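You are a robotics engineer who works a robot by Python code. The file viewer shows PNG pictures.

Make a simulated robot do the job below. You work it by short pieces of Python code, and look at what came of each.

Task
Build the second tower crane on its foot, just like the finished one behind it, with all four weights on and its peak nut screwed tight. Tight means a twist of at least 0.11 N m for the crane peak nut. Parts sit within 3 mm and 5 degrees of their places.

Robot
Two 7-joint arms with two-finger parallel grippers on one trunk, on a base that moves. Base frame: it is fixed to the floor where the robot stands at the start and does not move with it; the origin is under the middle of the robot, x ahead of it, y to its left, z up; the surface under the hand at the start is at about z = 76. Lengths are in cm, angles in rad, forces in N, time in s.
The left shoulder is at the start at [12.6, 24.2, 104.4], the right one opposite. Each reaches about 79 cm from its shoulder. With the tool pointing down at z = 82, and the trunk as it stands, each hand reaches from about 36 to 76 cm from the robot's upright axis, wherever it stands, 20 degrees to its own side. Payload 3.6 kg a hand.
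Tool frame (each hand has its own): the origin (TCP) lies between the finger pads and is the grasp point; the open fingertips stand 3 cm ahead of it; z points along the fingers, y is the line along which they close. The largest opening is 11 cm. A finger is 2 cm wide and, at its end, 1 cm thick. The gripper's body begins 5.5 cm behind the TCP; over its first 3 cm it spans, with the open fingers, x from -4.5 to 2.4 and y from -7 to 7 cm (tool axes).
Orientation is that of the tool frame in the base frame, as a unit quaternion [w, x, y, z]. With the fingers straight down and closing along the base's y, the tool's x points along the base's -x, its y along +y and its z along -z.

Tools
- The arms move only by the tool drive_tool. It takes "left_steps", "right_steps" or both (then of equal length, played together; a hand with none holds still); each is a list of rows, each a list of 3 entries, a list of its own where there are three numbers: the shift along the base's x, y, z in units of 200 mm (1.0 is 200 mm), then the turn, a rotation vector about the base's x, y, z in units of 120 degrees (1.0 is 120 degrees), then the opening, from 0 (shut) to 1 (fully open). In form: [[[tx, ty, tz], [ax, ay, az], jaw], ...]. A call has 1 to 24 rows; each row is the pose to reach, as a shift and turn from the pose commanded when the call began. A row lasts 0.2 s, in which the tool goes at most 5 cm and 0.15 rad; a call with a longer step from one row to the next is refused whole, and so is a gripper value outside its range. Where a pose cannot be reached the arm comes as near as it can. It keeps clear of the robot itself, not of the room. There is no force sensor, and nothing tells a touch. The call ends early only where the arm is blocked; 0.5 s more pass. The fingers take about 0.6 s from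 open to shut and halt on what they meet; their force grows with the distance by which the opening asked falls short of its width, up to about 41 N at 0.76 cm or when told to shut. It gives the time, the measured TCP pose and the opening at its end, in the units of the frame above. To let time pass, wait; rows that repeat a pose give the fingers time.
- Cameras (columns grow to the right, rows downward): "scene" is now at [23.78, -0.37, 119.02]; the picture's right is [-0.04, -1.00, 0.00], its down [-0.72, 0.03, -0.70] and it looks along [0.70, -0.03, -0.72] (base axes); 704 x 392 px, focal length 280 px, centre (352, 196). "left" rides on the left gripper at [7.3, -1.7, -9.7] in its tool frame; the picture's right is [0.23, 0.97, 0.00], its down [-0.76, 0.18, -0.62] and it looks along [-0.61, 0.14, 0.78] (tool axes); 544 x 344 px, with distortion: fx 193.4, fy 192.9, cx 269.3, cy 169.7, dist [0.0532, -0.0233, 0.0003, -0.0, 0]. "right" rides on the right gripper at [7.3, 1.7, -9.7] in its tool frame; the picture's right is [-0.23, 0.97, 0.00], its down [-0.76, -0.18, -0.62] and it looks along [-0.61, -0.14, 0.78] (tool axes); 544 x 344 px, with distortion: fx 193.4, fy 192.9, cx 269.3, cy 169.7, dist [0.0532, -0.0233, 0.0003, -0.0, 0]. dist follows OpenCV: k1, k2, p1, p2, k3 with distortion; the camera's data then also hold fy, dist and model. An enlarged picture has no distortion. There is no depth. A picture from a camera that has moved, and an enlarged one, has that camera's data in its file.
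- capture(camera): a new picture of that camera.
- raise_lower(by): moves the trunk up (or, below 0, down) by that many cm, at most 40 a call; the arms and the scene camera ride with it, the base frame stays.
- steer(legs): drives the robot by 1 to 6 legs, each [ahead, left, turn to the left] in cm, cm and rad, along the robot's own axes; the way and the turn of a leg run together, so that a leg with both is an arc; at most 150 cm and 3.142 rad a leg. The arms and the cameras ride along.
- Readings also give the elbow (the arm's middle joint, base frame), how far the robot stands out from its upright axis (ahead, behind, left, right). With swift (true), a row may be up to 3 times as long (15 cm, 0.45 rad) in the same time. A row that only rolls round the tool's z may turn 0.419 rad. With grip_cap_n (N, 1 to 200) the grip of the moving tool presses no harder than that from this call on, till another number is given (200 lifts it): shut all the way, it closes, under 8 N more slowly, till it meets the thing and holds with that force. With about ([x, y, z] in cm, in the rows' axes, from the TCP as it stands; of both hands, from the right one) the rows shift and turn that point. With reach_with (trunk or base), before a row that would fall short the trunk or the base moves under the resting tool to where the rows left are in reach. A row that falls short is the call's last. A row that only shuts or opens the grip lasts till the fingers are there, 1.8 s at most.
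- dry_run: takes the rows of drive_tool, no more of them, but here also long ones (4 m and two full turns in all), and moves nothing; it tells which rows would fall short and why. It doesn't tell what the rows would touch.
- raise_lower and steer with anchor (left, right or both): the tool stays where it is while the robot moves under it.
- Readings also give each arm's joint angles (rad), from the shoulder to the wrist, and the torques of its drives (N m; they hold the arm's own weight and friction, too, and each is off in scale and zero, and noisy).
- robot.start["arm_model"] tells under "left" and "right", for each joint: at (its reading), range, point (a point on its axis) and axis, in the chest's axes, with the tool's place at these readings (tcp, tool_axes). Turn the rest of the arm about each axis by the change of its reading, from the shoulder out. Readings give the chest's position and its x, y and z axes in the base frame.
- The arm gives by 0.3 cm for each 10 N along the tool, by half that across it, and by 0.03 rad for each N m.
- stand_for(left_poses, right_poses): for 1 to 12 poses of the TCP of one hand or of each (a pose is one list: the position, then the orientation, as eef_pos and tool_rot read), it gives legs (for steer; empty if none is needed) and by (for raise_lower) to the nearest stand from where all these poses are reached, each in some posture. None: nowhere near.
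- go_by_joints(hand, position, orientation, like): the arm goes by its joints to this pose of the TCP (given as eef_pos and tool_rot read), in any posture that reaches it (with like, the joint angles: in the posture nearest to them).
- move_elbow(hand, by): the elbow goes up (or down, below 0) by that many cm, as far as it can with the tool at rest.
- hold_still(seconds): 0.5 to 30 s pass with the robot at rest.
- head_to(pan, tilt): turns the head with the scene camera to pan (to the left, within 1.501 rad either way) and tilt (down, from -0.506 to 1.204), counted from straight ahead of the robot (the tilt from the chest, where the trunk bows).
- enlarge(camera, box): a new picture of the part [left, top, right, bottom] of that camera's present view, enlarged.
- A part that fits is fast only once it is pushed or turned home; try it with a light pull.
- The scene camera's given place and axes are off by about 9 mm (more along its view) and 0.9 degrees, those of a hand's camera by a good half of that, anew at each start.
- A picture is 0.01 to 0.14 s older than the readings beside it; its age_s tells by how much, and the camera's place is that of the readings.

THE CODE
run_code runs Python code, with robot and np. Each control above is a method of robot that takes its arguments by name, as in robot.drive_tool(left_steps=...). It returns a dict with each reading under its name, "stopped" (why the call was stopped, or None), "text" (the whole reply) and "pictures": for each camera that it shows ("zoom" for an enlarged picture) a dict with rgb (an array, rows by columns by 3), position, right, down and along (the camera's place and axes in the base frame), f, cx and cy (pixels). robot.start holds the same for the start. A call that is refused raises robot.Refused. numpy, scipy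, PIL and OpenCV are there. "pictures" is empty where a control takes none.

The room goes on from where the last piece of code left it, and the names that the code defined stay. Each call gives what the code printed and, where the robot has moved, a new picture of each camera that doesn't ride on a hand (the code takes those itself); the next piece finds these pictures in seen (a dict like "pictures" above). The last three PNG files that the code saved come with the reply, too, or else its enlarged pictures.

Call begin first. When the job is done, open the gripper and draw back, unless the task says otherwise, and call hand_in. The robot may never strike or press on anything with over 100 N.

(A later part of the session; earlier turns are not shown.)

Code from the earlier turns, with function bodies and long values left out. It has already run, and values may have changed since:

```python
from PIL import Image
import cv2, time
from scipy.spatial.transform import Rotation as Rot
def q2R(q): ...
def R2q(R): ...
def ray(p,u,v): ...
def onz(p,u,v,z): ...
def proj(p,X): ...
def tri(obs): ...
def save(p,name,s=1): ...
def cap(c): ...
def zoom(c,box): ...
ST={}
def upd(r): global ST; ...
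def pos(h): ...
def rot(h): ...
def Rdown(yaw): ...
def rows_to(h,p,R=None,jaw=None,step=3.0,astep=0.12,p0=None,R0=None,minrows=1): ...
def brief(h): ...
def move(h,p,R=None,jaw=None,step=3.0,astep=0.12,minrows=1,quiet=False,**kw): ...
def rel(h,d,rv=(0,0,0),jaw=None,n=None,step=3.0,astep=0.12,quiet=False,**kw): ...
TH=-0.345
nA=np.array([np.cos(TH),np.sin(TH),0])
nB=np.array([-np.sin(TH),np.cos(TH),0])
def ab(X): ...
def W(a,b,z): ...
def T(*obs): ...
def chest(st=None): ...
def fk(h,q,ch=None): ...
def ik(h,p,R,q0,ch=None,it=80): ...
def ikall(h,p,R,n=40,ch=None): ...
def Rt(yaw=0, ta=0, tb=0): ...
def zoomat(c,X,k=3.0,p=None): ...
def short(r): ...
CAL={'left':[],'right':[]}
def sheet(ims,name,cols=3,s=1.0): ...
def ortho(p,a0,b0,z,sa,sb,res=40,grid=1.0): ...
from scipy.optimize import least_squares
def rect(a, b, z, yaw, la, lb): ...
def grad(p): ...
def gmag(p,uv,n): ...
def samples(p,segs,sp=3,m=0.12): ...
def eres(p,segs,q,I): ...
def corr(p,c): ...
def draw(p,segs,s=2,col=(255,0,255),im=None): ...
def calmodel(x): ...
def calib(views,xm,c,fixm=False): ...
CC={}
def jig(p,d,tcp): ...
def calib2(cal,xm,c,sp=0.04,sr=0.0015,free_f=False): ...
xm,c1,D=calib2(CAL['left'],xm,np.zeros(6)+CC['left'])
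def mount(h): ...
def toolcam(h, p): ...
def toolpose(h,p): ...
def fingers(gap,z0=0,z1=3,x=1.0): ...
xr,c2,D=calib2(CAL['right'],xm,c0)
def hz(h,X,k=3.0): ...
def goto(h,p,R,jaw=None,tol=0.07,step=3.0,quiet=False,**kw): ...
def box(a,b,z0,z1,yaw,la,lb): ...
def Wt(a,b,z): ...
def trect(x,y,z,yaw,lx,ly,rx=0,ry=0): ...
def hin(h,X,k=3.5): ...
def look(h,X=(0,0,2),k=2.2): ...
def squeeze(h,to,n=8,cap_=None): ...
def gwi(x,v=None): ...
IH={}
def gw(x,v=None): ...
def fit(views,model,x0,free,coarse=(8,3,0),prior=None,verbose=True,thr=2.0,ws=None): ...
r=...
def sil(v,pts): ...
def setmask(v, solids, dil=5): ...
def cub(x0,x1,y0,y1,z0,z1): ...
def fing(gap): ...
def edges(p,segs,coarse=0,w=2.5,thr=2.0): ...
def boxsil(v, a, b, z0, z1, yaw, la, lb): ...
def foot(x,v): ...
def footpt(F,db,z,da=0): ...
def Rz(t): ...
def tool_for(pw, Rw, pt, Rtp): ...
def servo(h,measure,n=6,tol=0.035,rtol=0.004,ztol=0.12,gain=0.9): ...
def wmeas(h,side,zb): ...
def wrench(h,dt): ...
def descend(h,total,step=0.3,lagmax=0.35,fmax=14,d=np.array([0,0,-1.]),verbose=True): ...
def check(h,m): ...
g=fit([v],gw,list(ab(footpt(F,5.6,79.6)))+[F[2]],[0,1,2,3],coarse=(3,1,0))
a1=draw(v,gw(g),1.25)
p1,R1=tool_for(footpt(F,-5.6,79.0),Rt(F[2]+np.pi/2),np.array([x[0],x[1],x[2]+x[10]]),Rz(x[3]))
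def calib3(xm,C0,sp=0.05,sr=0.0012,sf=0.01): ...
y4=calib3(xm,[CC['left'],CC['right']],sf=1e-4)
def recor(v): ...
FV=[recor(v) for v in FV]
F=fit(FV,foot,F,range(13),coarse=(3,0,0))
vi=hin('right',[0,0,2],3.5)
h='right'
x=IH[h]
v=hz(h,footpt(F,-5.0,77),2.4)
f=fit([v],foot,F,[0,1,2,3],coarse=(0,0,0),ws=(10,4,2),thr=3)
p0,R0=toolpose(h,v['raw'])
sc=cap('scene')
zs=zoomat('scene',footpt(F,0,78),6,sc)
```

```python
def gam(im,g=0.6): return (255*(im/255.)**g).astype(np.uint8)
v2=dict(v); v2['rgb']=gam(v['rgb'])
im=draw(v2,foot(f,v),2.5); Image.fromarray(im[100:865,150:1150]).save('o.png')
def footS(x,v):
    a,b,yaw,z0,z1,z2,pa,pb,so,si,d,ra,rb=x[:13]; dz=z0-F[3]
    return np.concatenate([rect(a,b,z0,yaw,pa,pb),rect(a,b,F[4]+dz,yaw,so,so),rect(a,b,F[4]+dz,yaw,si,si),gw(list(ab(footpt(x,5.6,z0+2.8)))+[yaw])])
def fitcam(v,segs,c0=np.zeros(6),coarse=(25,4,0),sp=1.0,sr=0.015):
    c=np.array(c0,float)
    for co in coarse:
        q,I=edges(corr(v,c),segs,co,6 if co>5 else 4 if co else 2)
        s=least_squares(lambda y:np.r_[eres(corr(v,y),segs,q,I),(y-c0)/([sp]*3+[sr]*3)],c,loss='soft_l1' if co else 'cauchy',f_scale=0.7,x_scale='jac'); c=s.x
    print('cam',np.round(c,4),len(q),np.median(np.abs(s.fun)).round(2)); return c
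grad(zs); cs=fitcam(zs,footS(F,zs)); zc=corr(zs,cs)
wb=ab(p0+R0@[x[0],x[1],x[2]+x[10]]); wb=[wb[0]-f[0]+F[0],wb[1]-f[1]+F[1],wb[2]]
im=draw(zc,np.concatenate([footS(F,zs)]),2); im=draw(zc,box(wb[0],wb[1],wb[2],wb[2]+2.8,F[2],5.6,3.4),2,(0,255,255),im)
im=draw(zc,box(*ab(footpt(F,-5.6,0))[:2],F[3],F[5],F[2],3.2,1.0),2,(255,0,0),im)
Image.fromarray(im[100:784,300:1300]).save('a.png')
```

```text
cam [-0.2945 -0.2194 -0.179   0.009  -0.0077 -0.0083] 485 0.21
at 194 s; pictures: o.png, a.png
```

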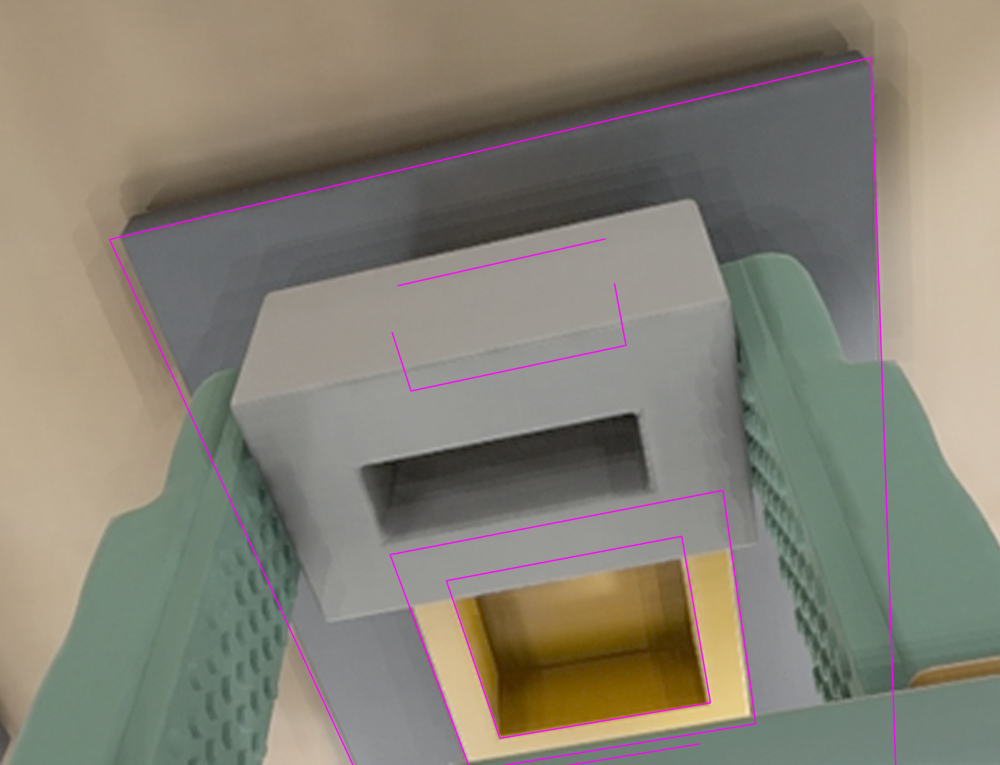

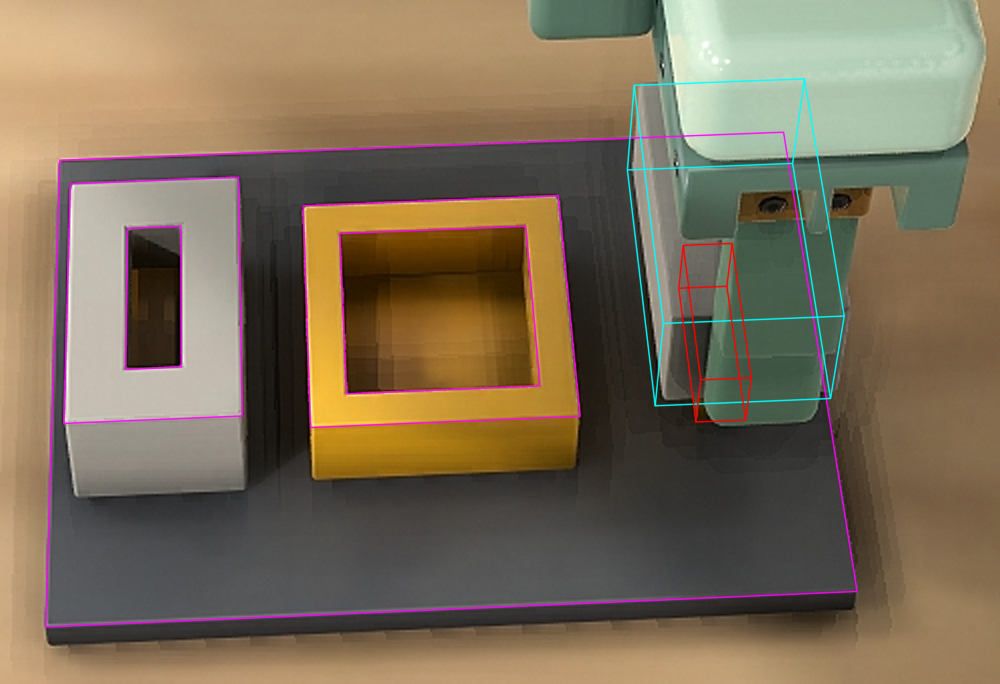

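```python
def score(views,model,x):
    tot=0
    for p in views:
        uv,n,I=samples(p,model(x,p)); H,Wd=p['rgb'].shape[:2]
        ok=(uv[:,0]>3)&(uv[:,0]<Wd-3)&(uv[:,1]>3)&(uv[:,1]<H-3)
        if 'mask' in p: ok&=~p['mask'][np.clip(uv[:,1].astype(int),0,H-1),np.clip(uv[:,0].astype(int),0,Wd-1)]
        if ok.any(): tot+=np.sqrt(gmag(p,uv[ok],n[ok])).mean()
    return tot/len(views)
def gfit(views,model,x0,free,sig,n=14,verbose=True,thr=2.0,prior=None):
    rs=np.random.RandomState(1); best=[]
    for i in range(n):
        x=np.array(x0,float); 
        if i: x[list(free)]+=rs.randn(len(free))*np.array(sig)
        try: x=fit(views,model,x,free,coarse=(0,0,0),ws=(9,4,2),verbose=False,thr=thr,prior=prior)
        except Exception as e: continue
        best.append((score(views,model,x),x))
    best.sort(key=lambda t:-t[0]); x=best[0][1]
    if verbose: print('gfit',np.round(x[list(free)],3),'scores',np.round([b[0] for b in best[:8]],2))
    return x
BODY=[cub(-4.5,2.5,-7,7,-9,-5.4)]
setmask(v,BODY+fing(5.6)+[cub(x[0]-1.75,x[0]+1.75,x[1]-2.85,x[1]+2.85,x[2],x[2]+x[10]+0.05)])
f=gfit([v],foot,F,[0,1,2,3],[.12,.12,.005,.2])
print(ab(p0+R0@[x[0],x[1],x[2]+x[10]]),ab(footpt(f,-5.6,f[3])))
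v2=dict(v); v2['rgb']=gam(v['rgb'])
im=draw(v2,foot(f,v),2.5); Image.fromarray(im[100:865,150:1150]).save('o.png')
```

```text
gfit [54.506 -1.248  0.059 76.685] scores [4.27 4.27 4.27 4.27 4.22 4.22 4.22 4.22]
[54.95 -6.71 79.21] [54.84 -6.84 76.68]
at 194 s; pictures: o.png
```

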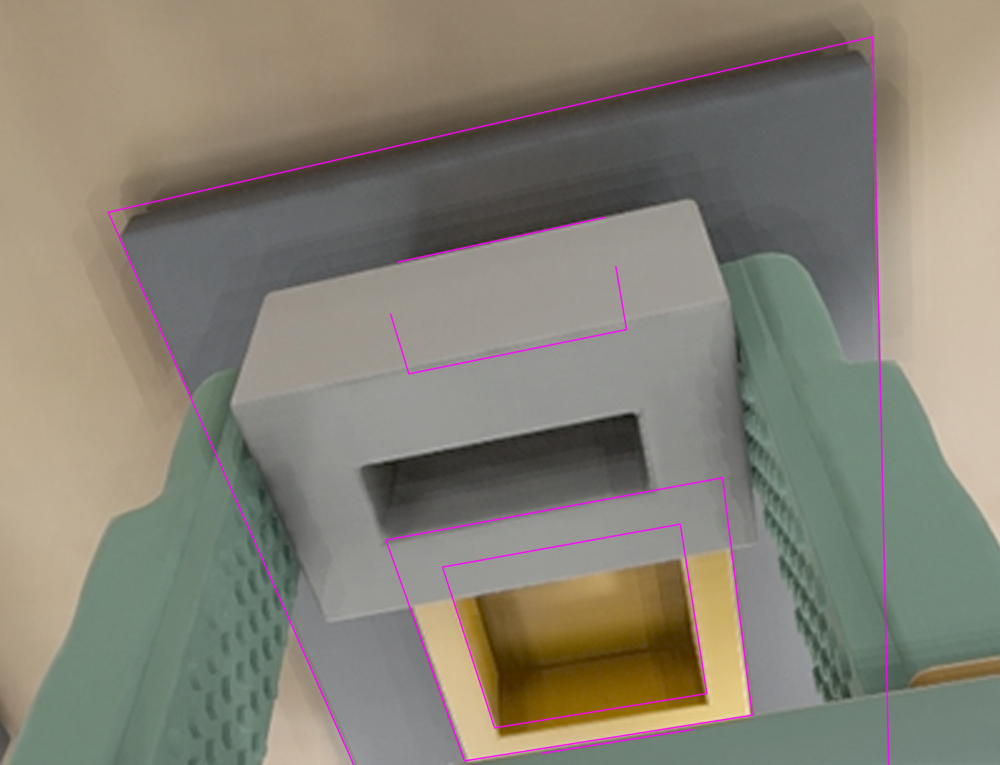

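```python
def samples(p,segs,sp=3,m=4):
    UV=[];N=[];I=[]
    for i,s in enumerate(segs):
        e=proj(p,s); L=np.linalg.norm(e[1]-e[0])+1e-9; k=int(np.clip(L/sp,2,200)); mm=min(0.3,m/L)
        t=np.linspace(mm,1-mm,k)[:,None]; d=(e[1]-e[0])/L
        UV.append(proj(p,s[0]+t*(s[1]-s[0]))); N.append(np.tile([-d[1],d[0]],(k,1))); I+= [i]*k
    return np.vstack(UV),np.vstack(N),np.array(I)
def fing(gap): return [cub(-1.15,1.15,gap/2-0.15,gap/2+1.3,0,3.15),cub(-1.15,1.15,-gap/2+0.15,-gap/2-1.3,0,3.15),cub(-1.2,1.2,gap/2-0.15,gap/2+1.8,-5.5,0.7),cub(-1.2,1.2,-gap/2+0.15,-gap/2-1.8,-5.5,0.7)]
def show(v,segs,s=2.0,g=0.7,pts=False):
    v2=dict(v); im=gam(v['rgb'],g)
    if 'mask' in v: im=np.where(v['mask'][...,None],(im*0.75+[0,0,50]).astype(np.uint8),im)
    v2['rgb']=im; im=draw(v2,segs,s)
    if pts:
        for q in edges(v,segs,0,3)[0]: cv2.circle(im,(int(q[0]*s),int(q[1]*s)),1,(0,255,255),-1)
    return im
setmask(v,BODY+fing(5.6)+[cub(x[0]-1.75,x[0]+1.75,x[1]-2.85,x[1]+2.85,x[2],x[2]+x[10]+0.05)],3)
f=gfit([v],foot,[54.42,-1.0,0.062,76.62,F[4]-0.2,F[5]-0.2]+list(F[6:]),[0,1,2,3,4],[.05,.05,.003,.1,.1],n=6)
print(ab(p0+R0@[x[0],x[1],x[2]+x[10]]),ab(footpt(f,-5.6,f[3])))
Image.fromarray(show(v,foot(f,v),2.2,pts=True)).save('o.png')
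```

```text
gfit [54.514 -1.247  0.058 76.683 78.653] scores [3.74 3.74 3.71 3.59 3.44 2.69]
[54.95 -6.71 79.21] [54.84 -6.84 76.68]
at 194 s; pictures: o.png
```

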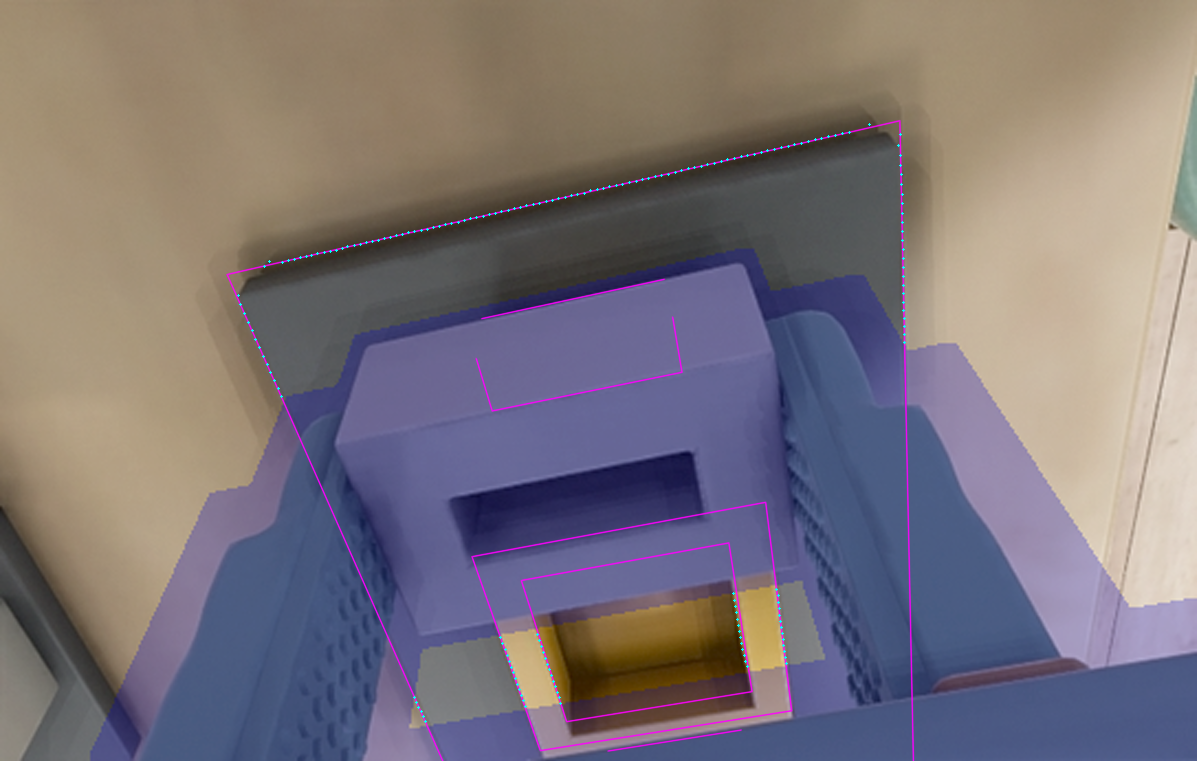

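```python
BODY=[cub(-4.5,1.75,-7,7,-9,-5.4)]
def facing(v,a,b,z0,z1,yaw,la,lb,vert=False):
    # lower edges of the side faces that the camera sees
    bt=rect(a,b,z0,yaw,la,lb); t=rect(a,b,z1,yaw,la,lb); C=W(a,b,z0); S=[]; vis=[]
    for i in range(4):
        m=bt[i].mean(0); vis.append((v['position']-m)@(m-C)>0)
        if vis[-1]: S.append(bt[i])
    if vert:
        for i in range(4):
            if vis[i] or vis[i-1]: S.append([t[i,0],bt[i,0]])
    return np.array(S).reshape(-1,2,3)
_foot=foot
def foot(x,v):
    a,b,yaw,z0=x[:4]; y=np.array(x,float); y[4]=z0+2.0; y[5]=z0+1.52
    return np.concatenate([_foot(y,v),facing(v,F[0],F[1],F[3]-0.8,F[3],F[2],F[6],F[7])[:0],plate_low(x,v)])
def plate_low(x,v):
    ref=rect(F[0],F[1],F[3],F[2],F[6],F[7]); bt=rect(x[0],x[1],x[3]-0.8,x[2],x[6],x[7]); C=W(F[0],F[1],F[3])
    return np.array([bt[i] for i in range(4) if (v['position']-ref[i].mean(0))@((ref[i].mean(0)-C)/np.linalg.norm(ref[i].mean(0)-C))>2]).reshape(-1,2,3)
setmask(v,BODY+fing(5.6)+[cub(x[0]-1.75,x[0]+1.75,x[1]-2.85,x[1]+2.85,x[2],x[2]+x[10]+0.05)],3)
f=gfit([v],foot,[54.42,-1.0,0.062,76.62,F[4]-0.2,F[5]-0.2]+list(F[6:]),[0,1,2,3],[.05,.05,.003,.1],n=6)
print(ab(p0+R0@[x[0],x[1],x[2]+x[10]]),ab(footpt(f,-5.6,f[3])))
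Image.fromarray(show(v,foot(f,v),2.2,pts=True)).save('o.png')
```

```text
gfit [54.499 -0.979  0.058 76.644] scores [3.6 3.6 3.6 3.6 3.6 3.6]
[54.95 -6.71 79.21] [54.82 -6.57 76.64]
at 194 s; pictures: o.png
```

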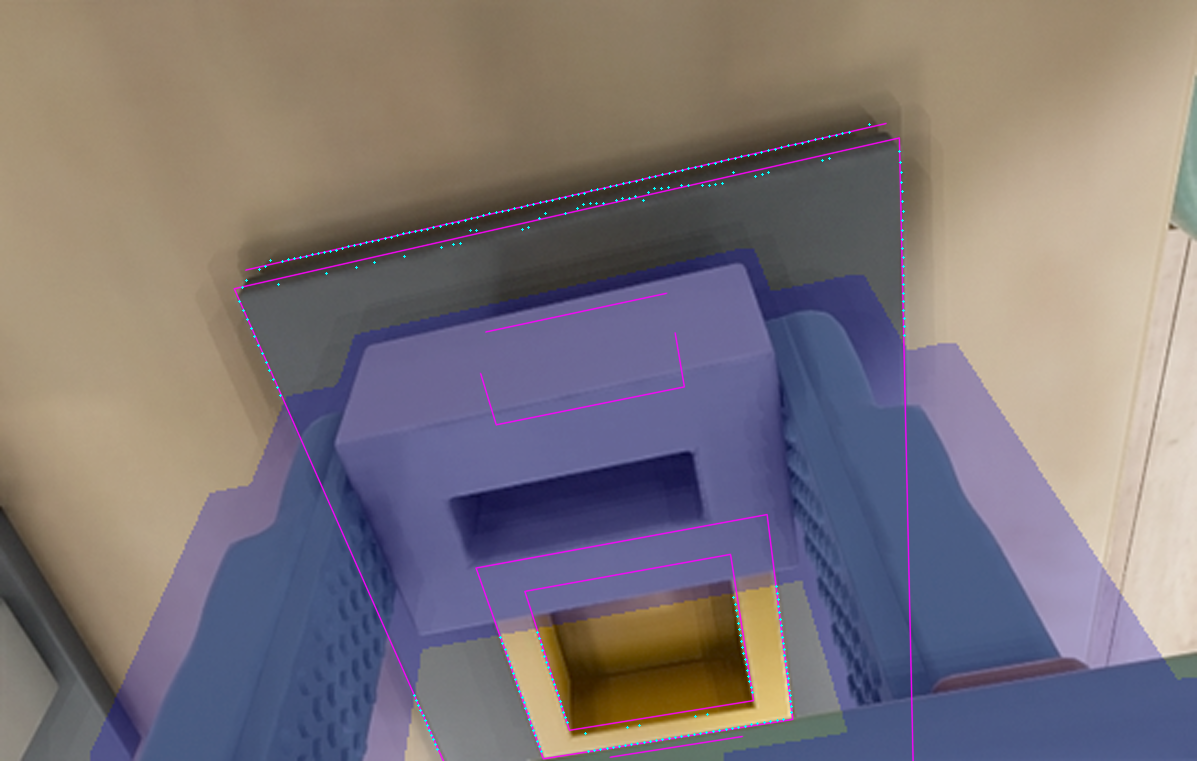

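```python
rel('right',W(-0.12,0.23,-0.35),n=2)
def scheck(side):
    sc=cap('scene'); zs=zoomat('scene',footpt(F,0,78),6,sc); c=fitcam(zs,footS(F,zs),cs,coarse=(6,2,0)); return corr(zs,c)
def rmeas():
    v=hz(h,footpt(F,-5.0,77),2.4)
    setmask(v,BODY+fing(5.6)+[cub(x[0]-1.75,x[0]+1.75,x[1]-2.85,x[1]+2.85,x[2],x[2]+x[10]+0.05)],3)
    f=gfit([v],foot,[54.45,-0.95,0.062,76.62]+list(F[4:]),[0,1,2,3],[.05,.05,.003,.1],n=6)
    p0,R0=toolpose(h,v['raw']); wb=p0+R0@[x[0],x[1],x[2]+x[10]]; print('err',ab(footpt(f,-5.6,f[3])-wb),np.round(Rot.from_matrix(Rt(f[2]+np.pi/2)@R0.T).as_rotvec(),4)); return v,f,ab(wb)[2]-f[3]
v,f,hgt=rmeas(); zc=scheck(-1)
wb=ab(footpt(F,-5.6,F[3]+hgt))
im=draw(zc,box(wb[0],wb[1],wb[2],wb[2]+2.8,F[2],5.6,3.4),3,(0,255,255))
Image.fromarray(im[200:900,1100:1900]).save('a.png')
```

```text
right pos [ 49.22 -24.66  82.65] z [ 0.     0.003 -1.   ] y [-0.961  0.276  0.   ] gap 5.61 t 195.1 stop None
gfit [54.394 -1.064  0.059 76.645] scores [3.27 3.27 3.27 3.26 3.26 3.26]
err [-0.03 -0.09 -2.23] [-0.003  -0.0003 -0.0053]
cam [-0.3626 -0.1714 -0.0898  0.0095 -0.0068 -0.0082] 814 0.2
at 195 s; pictures: scene, a.png
```

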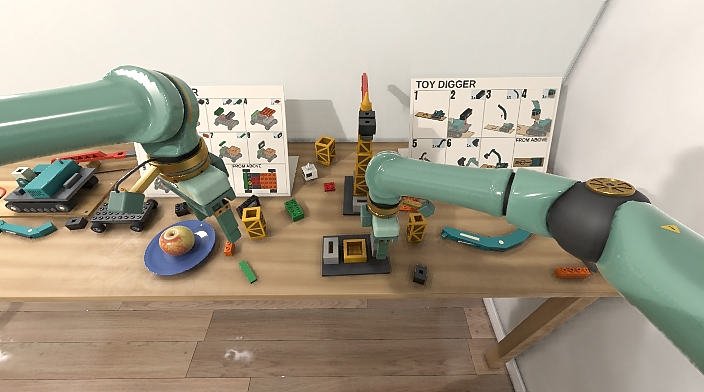

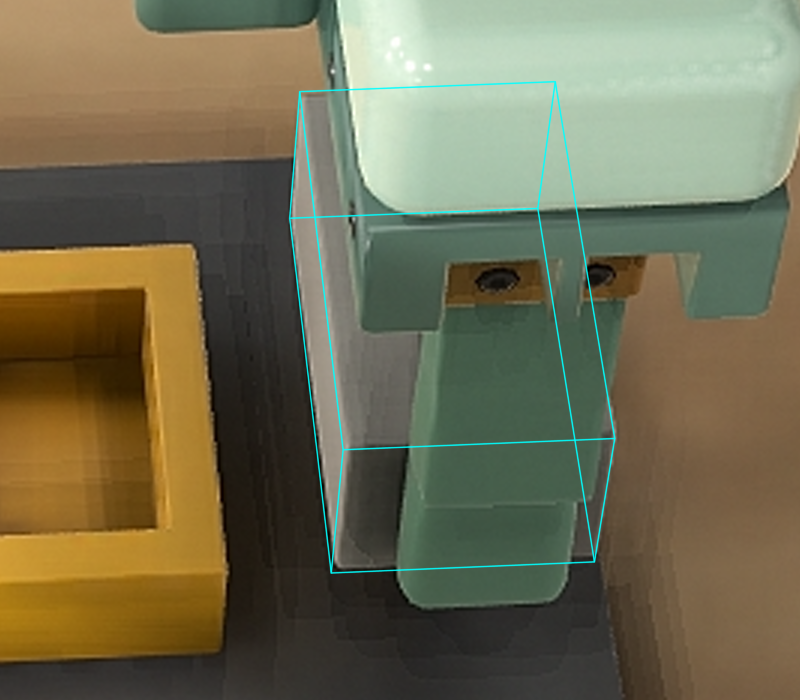

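```python
descend('right',2.7,0.3)
v,f,hgt=rmeas(); print(hgt)
zc=scheck(-1); wb=ab(footpt(F,-5.6,F[3]))
im=draw(zc,box(wb[0],wb[1],wb[2],wb[2]+2.8,F[2],5.6,3.4),3,(0,255,255))
Image.fromarray(im[200:900,1100:1900]).save('a.png')
```

```text
cmd 0.30 lag -0.14 pos [54.75 -6.46 82.21] side [0.09 0.1 ] F [0. 0. 0.] gap 5.61
cmd 0.60 lag -0.10 pos [54.6  -6.51 81.95] side [-0.06  0.05] F [0. 0. 1.] gap 5.61
cmd 0.90 lag -0.19 pos [54.57 -6.5  81.56] side [-0.09  0.06] F [1. 0. 1.] gap 5.61
cmd 1.20 lag 0.02 pos [54.64 -6.6  81.47] side [-0.02 -0.04] F [ 1. -0. -0.] gap 5.61
cmd 1.50 lag 0.05 pos [54.63 -6.58 81.2 ] side [-0.03 -0.02] F [ 0. -1. -0.] gap 5.61
cmd 1.80 lag -0.06 pos [54.62 -6.48 80.79] side [-0.04  0.08] F [ 2.  0. -1.] gap 5.61
cmd 2.10 lag -0.14 pos [54.63 -6.5  80.41] side [-0.03  0.06] F [-1. -1.  0.] gap 5.61
cmd 2.40 lag 0.19 pos [54.62 -6.52 80.44] side [-0.04  0.04] F [ 2.  1. -9.] gap 5.61
cmd 2.70 lag 0.48 pos [54.62 -6.52 80.43] side [-0.04  0.04] F [  4.   3. -16.] gap 5.61
gfit [54.522 -1.111  0.06  77.011] scores [3.36 3.36 2.77 2.77 2.77 2.77]
err [ 0.06 -0.22  0.25] [-0.0035  0.0047 -0.0028]
-0.25135111703737323
cam [-0.4983 -0.2279 -0.1312  0.0087 -0.0049 -0.0091] 812 0.22
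at 201 s; pictures: scene, a.png
```

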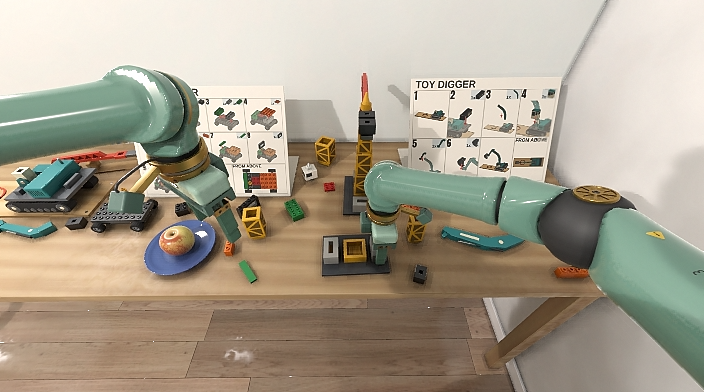

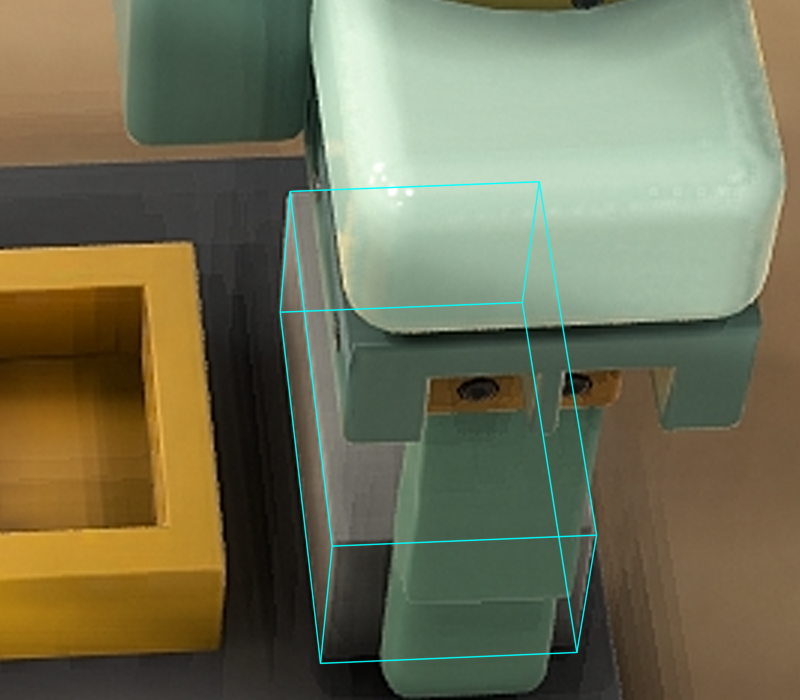

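```python
rel('right',[0,0,0.45],n=2)
squeeze('right',7.2,4)
rel('right',[0,0,12],step=2)
move('right',W(46,-22,102),Rt(0.3))
move('left',W(40,25,100),Rt(0,-0.0,0))
move('left',W(42,28,96),Rt(0,-0.7,-0.3)); print(short(r))
p=cap('left'); save(p,'o',2); PB=corr(p,CC['left']); print(ab(p['position']),ab(p['along']))
```

```text
right pos [ 49.2  -24.6   80.44] z [ 0.003  0.002 -1.   ] y [-0.961  0.277 -0.002] gap 5.61 t 201.9 stop None
right pos [ 49.21 -24.72  80.32] z [ 0.002  0.004 -1.   ] y [-0.961  0.277 -0.001] gap 7.17 t 203.3 stop None
right pos [ 49.21 -24.66  92.36] z [ 0.002  0.004 -1.   ] y [-0.961  0.277 -0.001] gap 7.17 t 204.9 stop None
right pos [ 36.01 -36.28 101.95] z [-0.002  0.002 -1.   ] y [0.046 0.999 0.002] gap 7.17 t 207.8 stop None
left pos [46.04  9.95 99.92] z [-0.002  0.    -1.   ] y [ 0.331  0.944 -0.   ] gap 7.16 t 209.1 stop None
left pos [48.79 11.96 96.18] z [-0.638 -0.063 -0.767] y [ 0.166  0.962 -0.217] gap 7.16 t 211.0 stop None
[]
[ 41.96  28.66 108.36] [ 0.   -0.07 -1.  ]
at 211 s; pictures: scene, o.png
```

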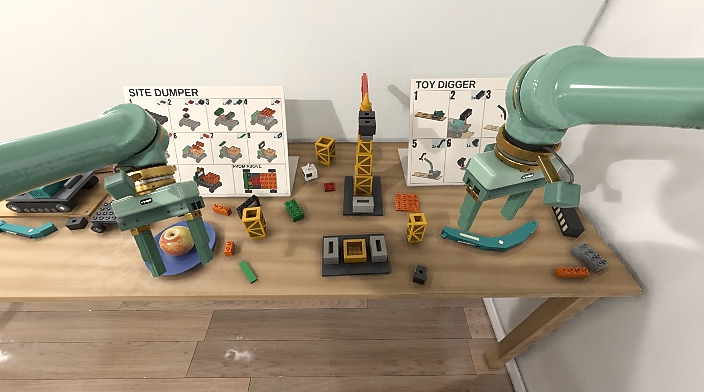

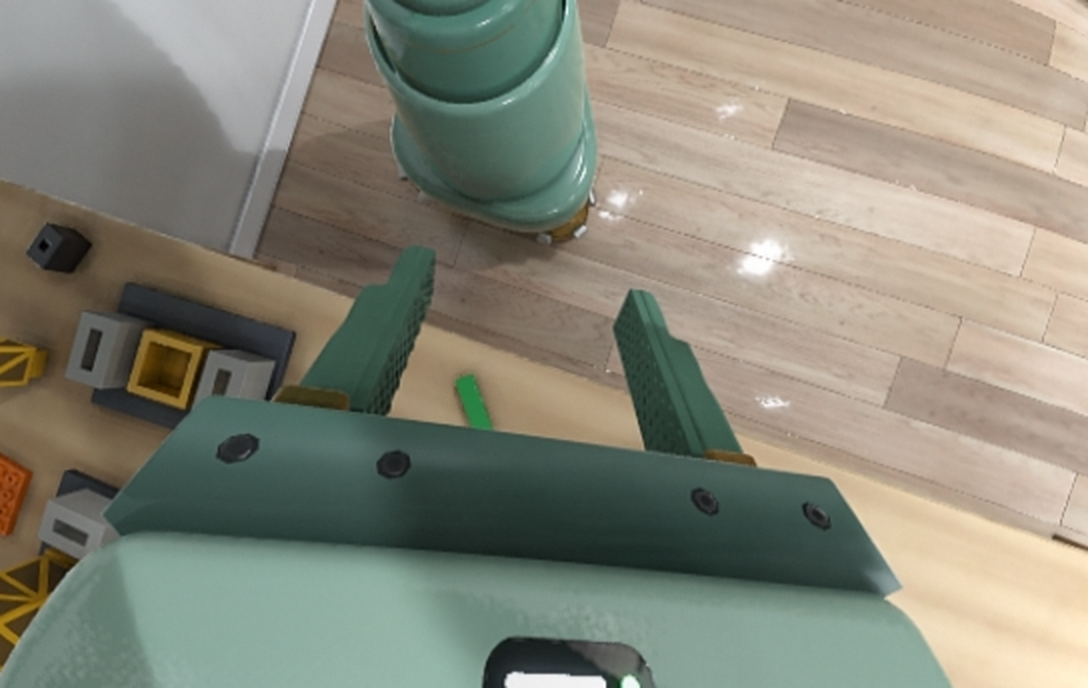

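```python
rx,ry,_=ST['robot x, y, heading']
for u,v_ in [(366,5),(578,5),(582,60),(386,80),(395,5),(563,5),(586,130),(400,120)]:
    d=ray(PB,u/2,v_/2); o=PB['position']; dh=d[:2]/np.linalg.norm(d[:2]); w=np.array([rx,ry])-o[:2]; t=w@dh
    print((u,v_),'dist',round(float(abs(dh[0]*w[1]-dh[1]*w[0])),1),'z',round(float(o[2]+d[2]*t/np.linalg.norm(d[:2])),1), 'ray at z=76',ab(onz(PB,u/2,v_/2,76)))
print('wheel',ab(onz(PB,560/2,240/2,3)),'skirt',ab(onz(PB,500/2,225/2,15)))
move('left',W(44,22,108),Rt(0))
for name,pp in [('mast',W(89,8,84)),('nut',W(95,65,80))]:
    print(name,robot.stand_for(left_poses=[list(pp)+R2q(Rt(0))])['text'])
```

```text
(366, 5) dist 12.6 z 60.9 ray at z=76 [19.79  2.8  76.  ]
(578, 5) dist 16.0 z 52.9 ray at z=76 [14.49 20.2  76.  ]
(582, 60) dist 17.1 z 42.9 ray at z=76 [18.65 22.07 76.  ]
(386, 80) dist 15.7 z 50.8 ray at z=76 [25.31  6.64 76.  ]
(395, 5) dist 9.3 z 58.2 ray at z=76 [19.04  5.24 76.  ]
(563, 5) dist 13.8 z 52.2 ray at z=76 [14.84 19.01 76.  ]
(586, 130) dist 19.0 z 23.4 ray at z=76 [23.99 24.38 76.  ]
(400, 120) dist 17.5 z 43.1 ray at z=76 [28.14  8.95 76.  ]
wheel [14.68 18.08  3.  ] skirt [19.04  4.19 15.  ]
left pos [ 48.76   5.88 108.03] z [ 0.002 -0.    -1.   ] y [0.337 0.941 0.   ] gap 7.16 t 212.7 stop None
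mast legs: [[30.0, -15.0, 0.0]]
by: -10.0
nut legs: [[30.0, 37.5, 0.0], [0.0, 0.0, -0.524]]
by: -10.0
at 213 s; pictures: scene
```

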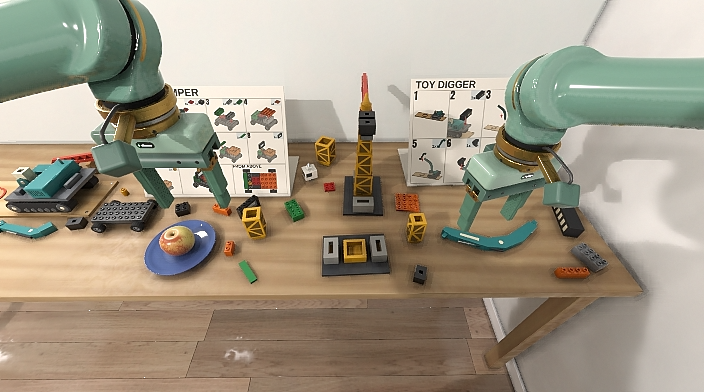

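```python
sc=cap('scene'); SC=corr(sc,cs)
print('table FR',ab(onz(SC,643,293,76)),'edge',ab(onz(SC,350,296,76)),ab(onz(SC,100,297,76)),'floor/wall',ab(onz(SC,505,391,0)),ab(onz(SC,478,300,0)))
z=corr(zoomat('scene',W(84,10,80),6,SC),cs)
save(z,'a',1.5)
sheet([ortho(z,86,9,83.5,20,16,30),ortho(z,84,11,80.2,20,16,30)],'o',2)
```

```text
table FR [ 45.47 -64.32  76.  ] edge [43.93 -0.01 76.  ] [42.98 54.24 76.  ] floor/wall [ 40.71 -61.83   0.  ] [ 78.23 -62.4    0.  ]
at 213 s; pictures: a.png, o.png
```

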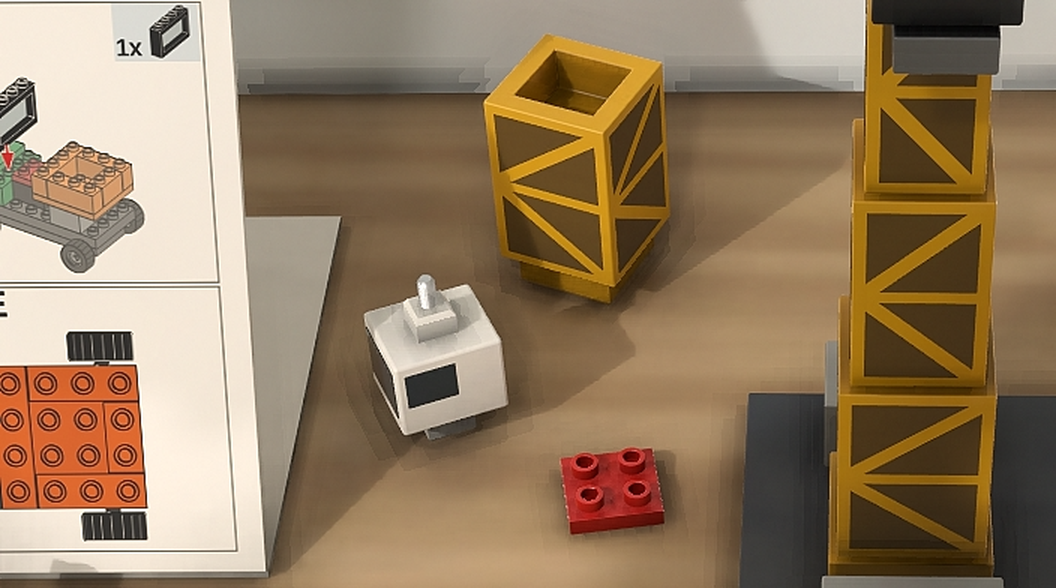

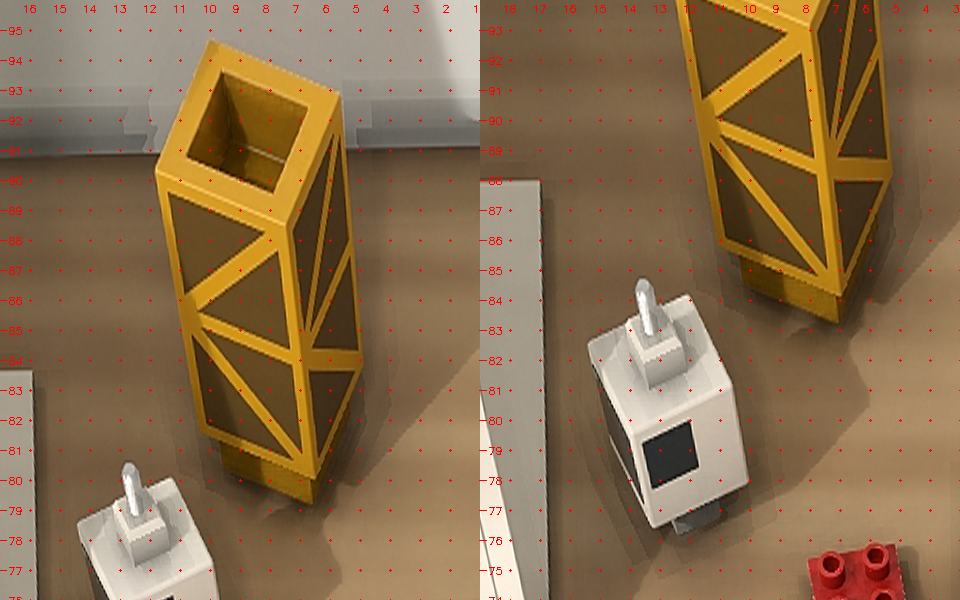

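```python
def seg_pts(A,B,n): return np.array(A,float)+np.linspace(0,1,n)[:,None]*(np.array(B,float)-np.array(A,float))
def boxpts(a0,a1,b0,b1,z0,z1,d=1.0):
    g=np.meshgrid(*[np.linspace(l,h,int(np.ceil((h-l)/d))+1) for l,h in((a0,a1),(b0,b1),(z0,z1))]); return np.stack([k.ravel() for k in g],1)
def toW(Pt): Pt=np.array(Pt,float); return Pt[:,:1]*nA+Pt[:,1:2]*nB+Pt[:,2:3]*np.array([0,0,1.])
OB={}
OB['card1']=toW(np.vstack([seg_pts((72.4+0.4*t,59.2-42.4*t,76),(87.9+0.8*t,59.2-42.4*t,102),30) for t in np.linspace(0,1,43)]))
OB['card2']=toW(np.vstack([seg_pts((77,-17-42*t,76),(92.4,-17-42*t,102),30) for t in np.linspace(0,1,43)]))
OB['model']=toW(np.vstack([boxpts(71.5,76.5,-6.3,-1.3,76,102),boxpts(63.6,70,-5.6,-2,100.5,105.2),boxpts(70,93,-5,-2.8,100.5,104),boxpts(72.7,75.3,-5.2,-2.6,103,107),boxpts(85,89,-4.5,-3.5,96.5,101)]))
OB['apple']=toW(boxpts(53,60,36,43.5,77,83.5))
OB['digger']=toW(boxpts(68,81,73,88,77,87))
def sdbox(Pt,lo,hi):
    c=(np.array(lo)+hi)/2; e=(np.array(hi)-lo)/2; q=np.abs(Pt-c)-e
    return np.linalg.norm(np.maximum(q,0),axis=1)+np.minimum(q.max(1),0)
def sdcap(Pt,A,B,r):
    d=B-A; t=np.clip((Pt-A)@d/(d@d+1e-9),0,1); return np.linalg.norm(Pt-A-t[:,None]*d,axis=1)-r
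def clear(h,q=None,ch=None,gap=None,skip=(),top=4):
    q=ST[h+'_joint angles'] if q is None else q; gap=ST[h+'_finger_gap'] if gap is None else gap
    p_,R_,pts,axs=fk(h,q,ch); sg=-1 if h=='left' else 1; out=[]
    yb=max(6.2,gap/2+1.5)
    for n,Pt in OB.items():
        if n in skip: continue
        L=(Pt-p_)@R_
        parts={'upper':sdcap(Pt,pts[1],pts[3],7),'fore':sdcap(Pt,pts[3],pts[5],5),'wrist':sdcap(Pt,pts[5],pts[5]+R_[:,2]*2,6.2),'flange':sdcap(Pt,pts[5],p_-R_[:,2]*11,4.5),
          'body':sdbox(L,[-4.5,-yb,-11.5],[2.4,yb,-5.5]),'cam':sdbox(L,[5.5,sg*2-3,-15],[11.5,sg*2+3,-8.3]),
          'f1':sdbox(L,[-1,gap/2,-5.5],[1,gap/2+1.5,3]),'f2':sdbox(L,[-1,-gap/2-1.5,-5.5],[1,-gap/2,3])}
        k=min(parts,key=lambda k:parts[k].min()); out.append((round(float(parts[k].min()),1),n,k))
    crn=np.array([p_+R_@c for c in np.vstack([cub(-4.5,2.4,-yb,yb,-11.5,-5.5),cub(5.5,11.5,sg*2-3,sg*2+3,-15,-8.3),cub(-1,1,-gap/2-1.5,gap/2+1.5,-5.5,3)])])
    out.append((round(float(min(99-(crn@nA).max(),99-pts[5]@nA-6.2)),1),'backwall',''))
    out.append((round(float(min((crn@nB).min(),pts[5]@nB-6.2,pts[3]@nB-7.5)+62),1),'rightwall',''))
    return sorted(out)[:top]
def chestat(a,b,head,z):
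    pit=np.interp(z,[95,105,119.7,129.7],[0.45,0.302,0.14,0.068]); x=np.interp(z,[95,105,119.7,129.7],[15.7,10.7,5.1,2.5])
    C=Rz(TH+head)@Rot.from_euler('y',pit).as_matrix(); return W(a,b,z)+Rz(TH+head)@[x,0,0],C
print(clear('left'),clear('right'))
for a,b,hd,z in [(18,3,-0.45,112),(20,3,-0.45,119.7),(20,0,-0.3,112),(22,5,-0.6,119.7)]:
    ch=chestat(a,b,hd,z); print(a,b,hd,z)
    for pp,R in [(W(89.3,8.3,84.5),Rt(-0.39)),(W(81,13,81),Rt(0.42))]:
        q,e=ik('left',pp,R,[2.0,0.3,-1.9,1.2,2.4,-1.7,1.4],ch); print('  ',np.round(q,2),round(e,4),ab(fk('left',q,ch)[2][3]),clear('left',q,ch,6.5,top=3))
```

```text
[(24.5, 'apple', 'f1'), (24.7, 'model', 'body'), (38.7, 'card1', 'f1'), (48.9, 'backwall', '')] [(8.9, 'rightwall', ''), (17.9, 'model', 'body'), (36.3, 'card2', 'f2'), (46.8, 'backwall', '')]
18 3 -0.45 112
   [ 1.8   0.74 -1.88  1.12  2.17 -1.54  0.88] 0.0 [ 68.15  26.62 110.89] [(1.7, 'card1', 'fore'), (3.2, 'backwall', ''), (4.9, 'model', 'body')]
   [ 1.95  0.97 -2.17  1.62  2.   -1.29  1.83] 0.0001 [ 65.71  33.9  112.92] [(-2.7, 'card1', 'body'), (5.0, 'model', 'cam'), (11.4, 'backwall', '')]
20 3 -0.45 119.7
   [ 1.55  0.61 -1.88  0.91  2.11 -1.39  0.74] 0.0 [ 67.63  24.17 114.26] [(2.3, 'card1', 'wrist'), (3.2, 'backwall', ''), (4.9, 'model', 'body')]
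   [ 1.67  0.84 -2.18  1.44  1.94 -1.1   1.75] 0.0 [ 66.49  31.47 116.91] [(-2.7, 'card1', 'body'), (5.0, 'model', 'cam'), (11.4, 'backwall', '')]
20 0 -0.3 112
   [ 1.78  0.57 -1.85  1.07  2.16 -1.57  0.85] 0.0 [ 67.39  25.89 110.43] [(1.9, 'card1', 'fore'), (3.2, 'backwall', ''), (4.9, 'model', 'body')]
   [ 1.91  0.82 -2.12  1.58  2.02 -1.3   1.8 ] 0.0 [ 64.96  33.45 112.74] [(-2.7, 'card1', 'body'), (5.0, 'model', 'cam'), (11.4, 'backwall', '')]
22 5 -0.6 119.7
   [ 1.62  0.89 -1.98  1.25  2.03 -1.29  0.92] 0.0 [ 71.92  27.53 116.36] [(1.8, 'card1', 'fore'), (3.2, 'backwall', ''), (4.9, 'model', 'body')]
   [ 1.74  1.07 -2.27  1.66  1.8  -1.05  1.91] 0.0 [ 70.34  32.98 118.02] [(-2.7, 'card1', 'body'), (5.0, 'model', 'cam'), (11.4, 'backwall', '')]
at 213 s; pictures: none, as the robot has not moved
```

```python
move('right',W(46,-16,113),Rt(0.3)); move('left',W(45,18,115),Rt(0))
print(ab(ST['right_elbow']),ST['stands out'],clear('right'),ST['right_joint angles'])
def rob(): 
    x,y,hd=ST['robot x, y, heading']; return np.array([*ab([x,y,0])[:2],hd-TH])
def drive_to(a,b,hd):
    r0=rob(); d=np.array([a,b])-r0[:2]; c,s=np.cos(r0[2]),np.sin(r0[2]); legs=[]
    if np.linalg.norm(d)>0.5: legs.append([float(c*d[0]+s*d[1]),float(-s*d[0]+c*d[1]),0.0])
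    if abs(hd-r0[2])>0.01: legs.append([0,0,float(hd-r0[2])])
    r=upd(robot.steer(legs=legs)); print('robot',np.round(rob(),3),r['stopped'],short(r),[l for l in r['text'].split('\n') if 'bump' in l or 'crawl' in l]); return r
drive_to(19,4,0)
print(clear('right'),clear('left'))
drive_to(19,4,-0.45)
print(clear('right'),clear('left'),ab(pos('left')),ab(pos('right')))
upd(robot.head_to(pan=0.45,tilt=0.85));
```

```text
right pos [ 37.78 -30.77 113.03] z [ 0.006 -0.002 -1.   ] y [ 0.044  0.999 -0.002] gap 7.17 t 214.3 stop None
left pos [ 48.48   1.5  115.12] z [-0.002  0.002 -1.   ] y [0.337 0.941 0.002] gap 7.16 t 215.3 stop None
[ 30.72 -40.76 132.86] [51.3, 30.0, 49.5, 46.8] [(13.5, 'rightwall', ''), (19.7, 'model', 'f1'), (42.0, 'card2', 'f2'), (47.0, 'backwall', '')] [2.251, 0.611, -1.874, 1.806, 2.566, -1.808, 1.379]
robot [19.17   4.04   0.004] None [] []
[(5.0, 'model', 'f1'), (18.7, 'rightwall', ''), (25.8, 'card2', 'f2'), (28.0, 'backwall', '')] [(21.1, 'model', 'f2'), (25.4, 'card1', 'f1'), (28.8, 'backwall', ''), (29.9, 'apple', 'f1')]
robot [18.62   4.42  -0.449] None [] []
[(9.3, 'rightwall', ''), (21.3, 'model', 'f1'), (35.8, 'card2', 'f1'), (39.2, 'backwall', '')] [(6.8, 'model', 'f2'), (23.3, 'card1', 'f1'), (24.5, 'backwall', ''), (30.5, 'card2', 'f2')] [ 67.85   1.55 115.07] [ 53.76 -29.51 113.05]
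at 221 s; pictures: scene
```

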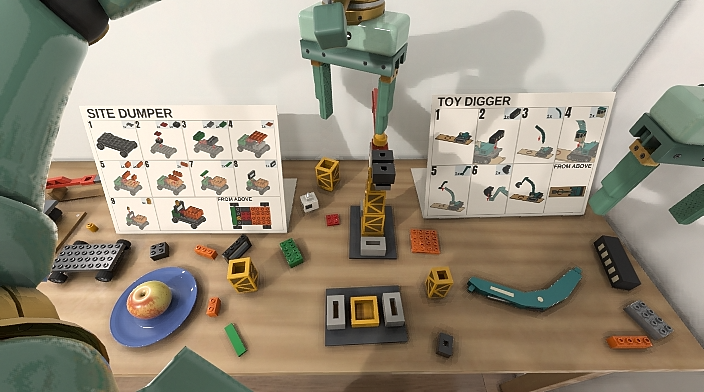

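```python
def plan(h,p,R,gap=None,skip=(),n=6,verbose=True):
    q=np.array(ST[h+'_joint angles']); p0,R0=pos(h),rot(h); rv=Rot.from_matrix(R@R0.T).as_rotvec(); worst=(99,)
    for t in np.linspace(0,1,n+1)[1:]:
        q,e=ik(h,p0+t*(np.array(p)-p0),Rot.from_rotvec(rv*t).as_matrix()@R0,q); c=clear(h,q,gap=gap,skip=skip)[0]
        if c[0]<worst[0]: worst=c
    if verbose: print('plan',worst,'ik',round(e,4),np.round(q,2))
    return worst[0],e
def smove(h,p,R,jaw=None,margin=1.2,skip=(),fine=False,**kw):
    c,e=plan(h,p,R,None if jaw is None else max(jaw*11,ST[h+'_finger_gap']),skip,verbose=False)
    if c<margin or e>2e-3: plan(h,p,R,skip=skip); raise RuntimeError('unsafe')
    r=(goto if fine else move)(h,p,R,jaw,quiet=True,**kw)
    print(h,ab(pos(h)),clear(h,skip=skip,top=2),short(r),r['stopped'] or '')
    if short(r) or r['stopped']: raise RuntimeError('short')
    return r
MV=[]
smove('left',W(72,8,112),Rt(-0.2),jaw=0.6)
smove('left',W(80,7.5,102),Rt(-0.3)); MV.append(hz('left',W(85,10,81),3))
smove('left',W(88,7.5,100),Rt(-0.39)); MV.append(hz('left',W(85,10,81),2.6))
smove('left',W(89,7.5,93),Rt(-0.39)); MV.append(hz('left',W(87,9,82),2.2))
sheet([v['rgb'] for v in MV]+[ortho(MV[2],87,9.5,84,11,16,32)],'o',2,1.25)
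```

```text
left [ 72.07   7.89 111.96] [(6.0, 'model', 'f2'), (16.8, 'card1', 'f1')] [] 
left [ 79.96   7.7  102.04] [(4.7, 'model', 'body'), (6.3, 'card1', 'f1')] [] 
left [ 87.95   7.48 100.06] [(3.2, 'model', 'body'), (4.5, 'card1', 'body')] [] 
left [88.96  7.42 92.9 ] [(2.8, 'card1', 'body'), (2.8, 'model', 'body')] []
at 226 s; pictures: scene, o.png
```

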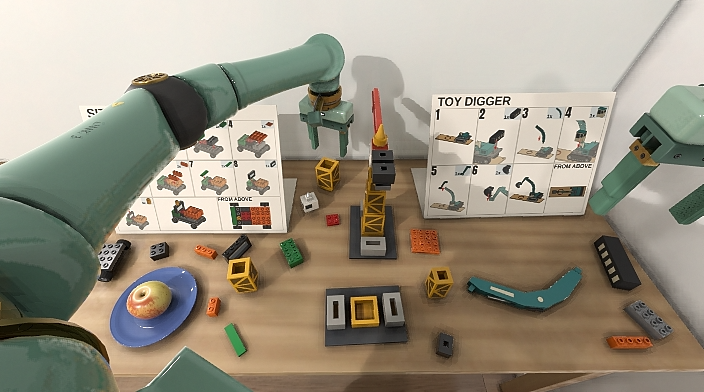

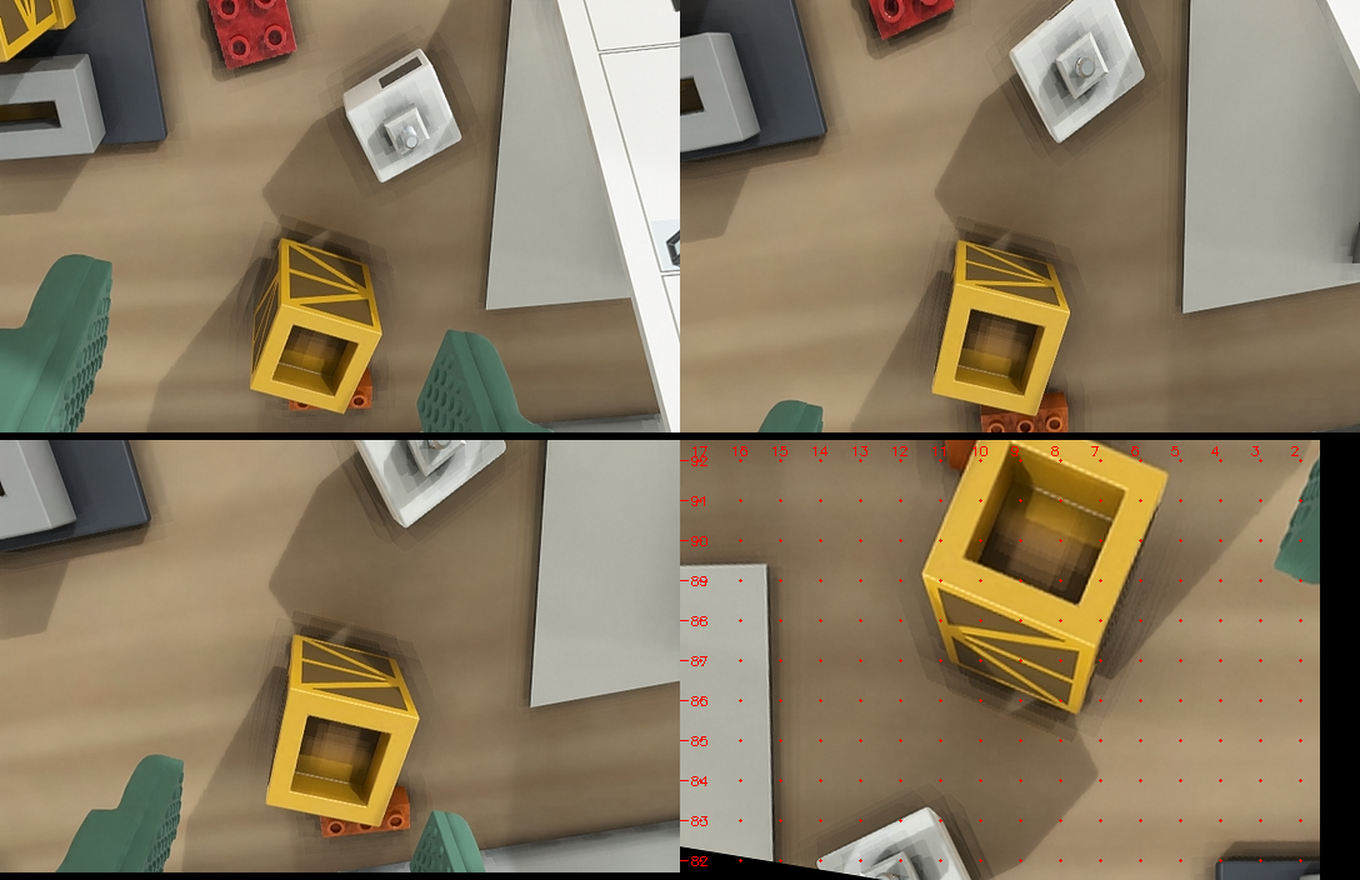

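```python
def mast(x,v,ref=None):
    a,b,z,yaw,so,si,hh=x[:7]; r=x if ref is None else ref
    t=rect(a,b,z,yaw,so,so); bt=rect(a,b,z-hh,yaw,so,so); S=[t,rect(a,b,z,yaw,si,si)]
    tr=rect(r[0],r[1],r[2],r[3],r[4],r[4]); C=W(*r[:3])
    vis=[(v['position']-tr[i].mean(0))@(tr[i].mean(0)-C)/(r[4]/2)>1.5 for i in range(4)]
    for i in range(4):
        if vis[i]: S.append(bt[i:i+1])
        if vis[i]!=vis[i-1]: S.append(np.array([[t[i,0],bt[i,0]]]))
    return np.concatenate(S)
m0=np.array([90.3,8.4,84,-0.41,4.6,3.1,6.4])
M1=gfit(MV,lambda x,v:mast(x,v,m0),m0,range(7),[.1,.1,.2,.02,.05,.05,.2],n=8)
sheet([show(v,mast(M1,v),1.25,g=1) for v in MV]+[np.hstack([ortho(MV[0],81,13,80.3,7,6,56),ortho(MV[1],81,13,80.3,7,6,56)])],'o',2)
```

```text
gfit [89.673  8.418 85.461 -0.39   4.467  2.893  5.108] scores [4.73 4.72 4.72 4.72 4.71 4.71 4.67 4.67]
at 226 s; pictures: o.png
```

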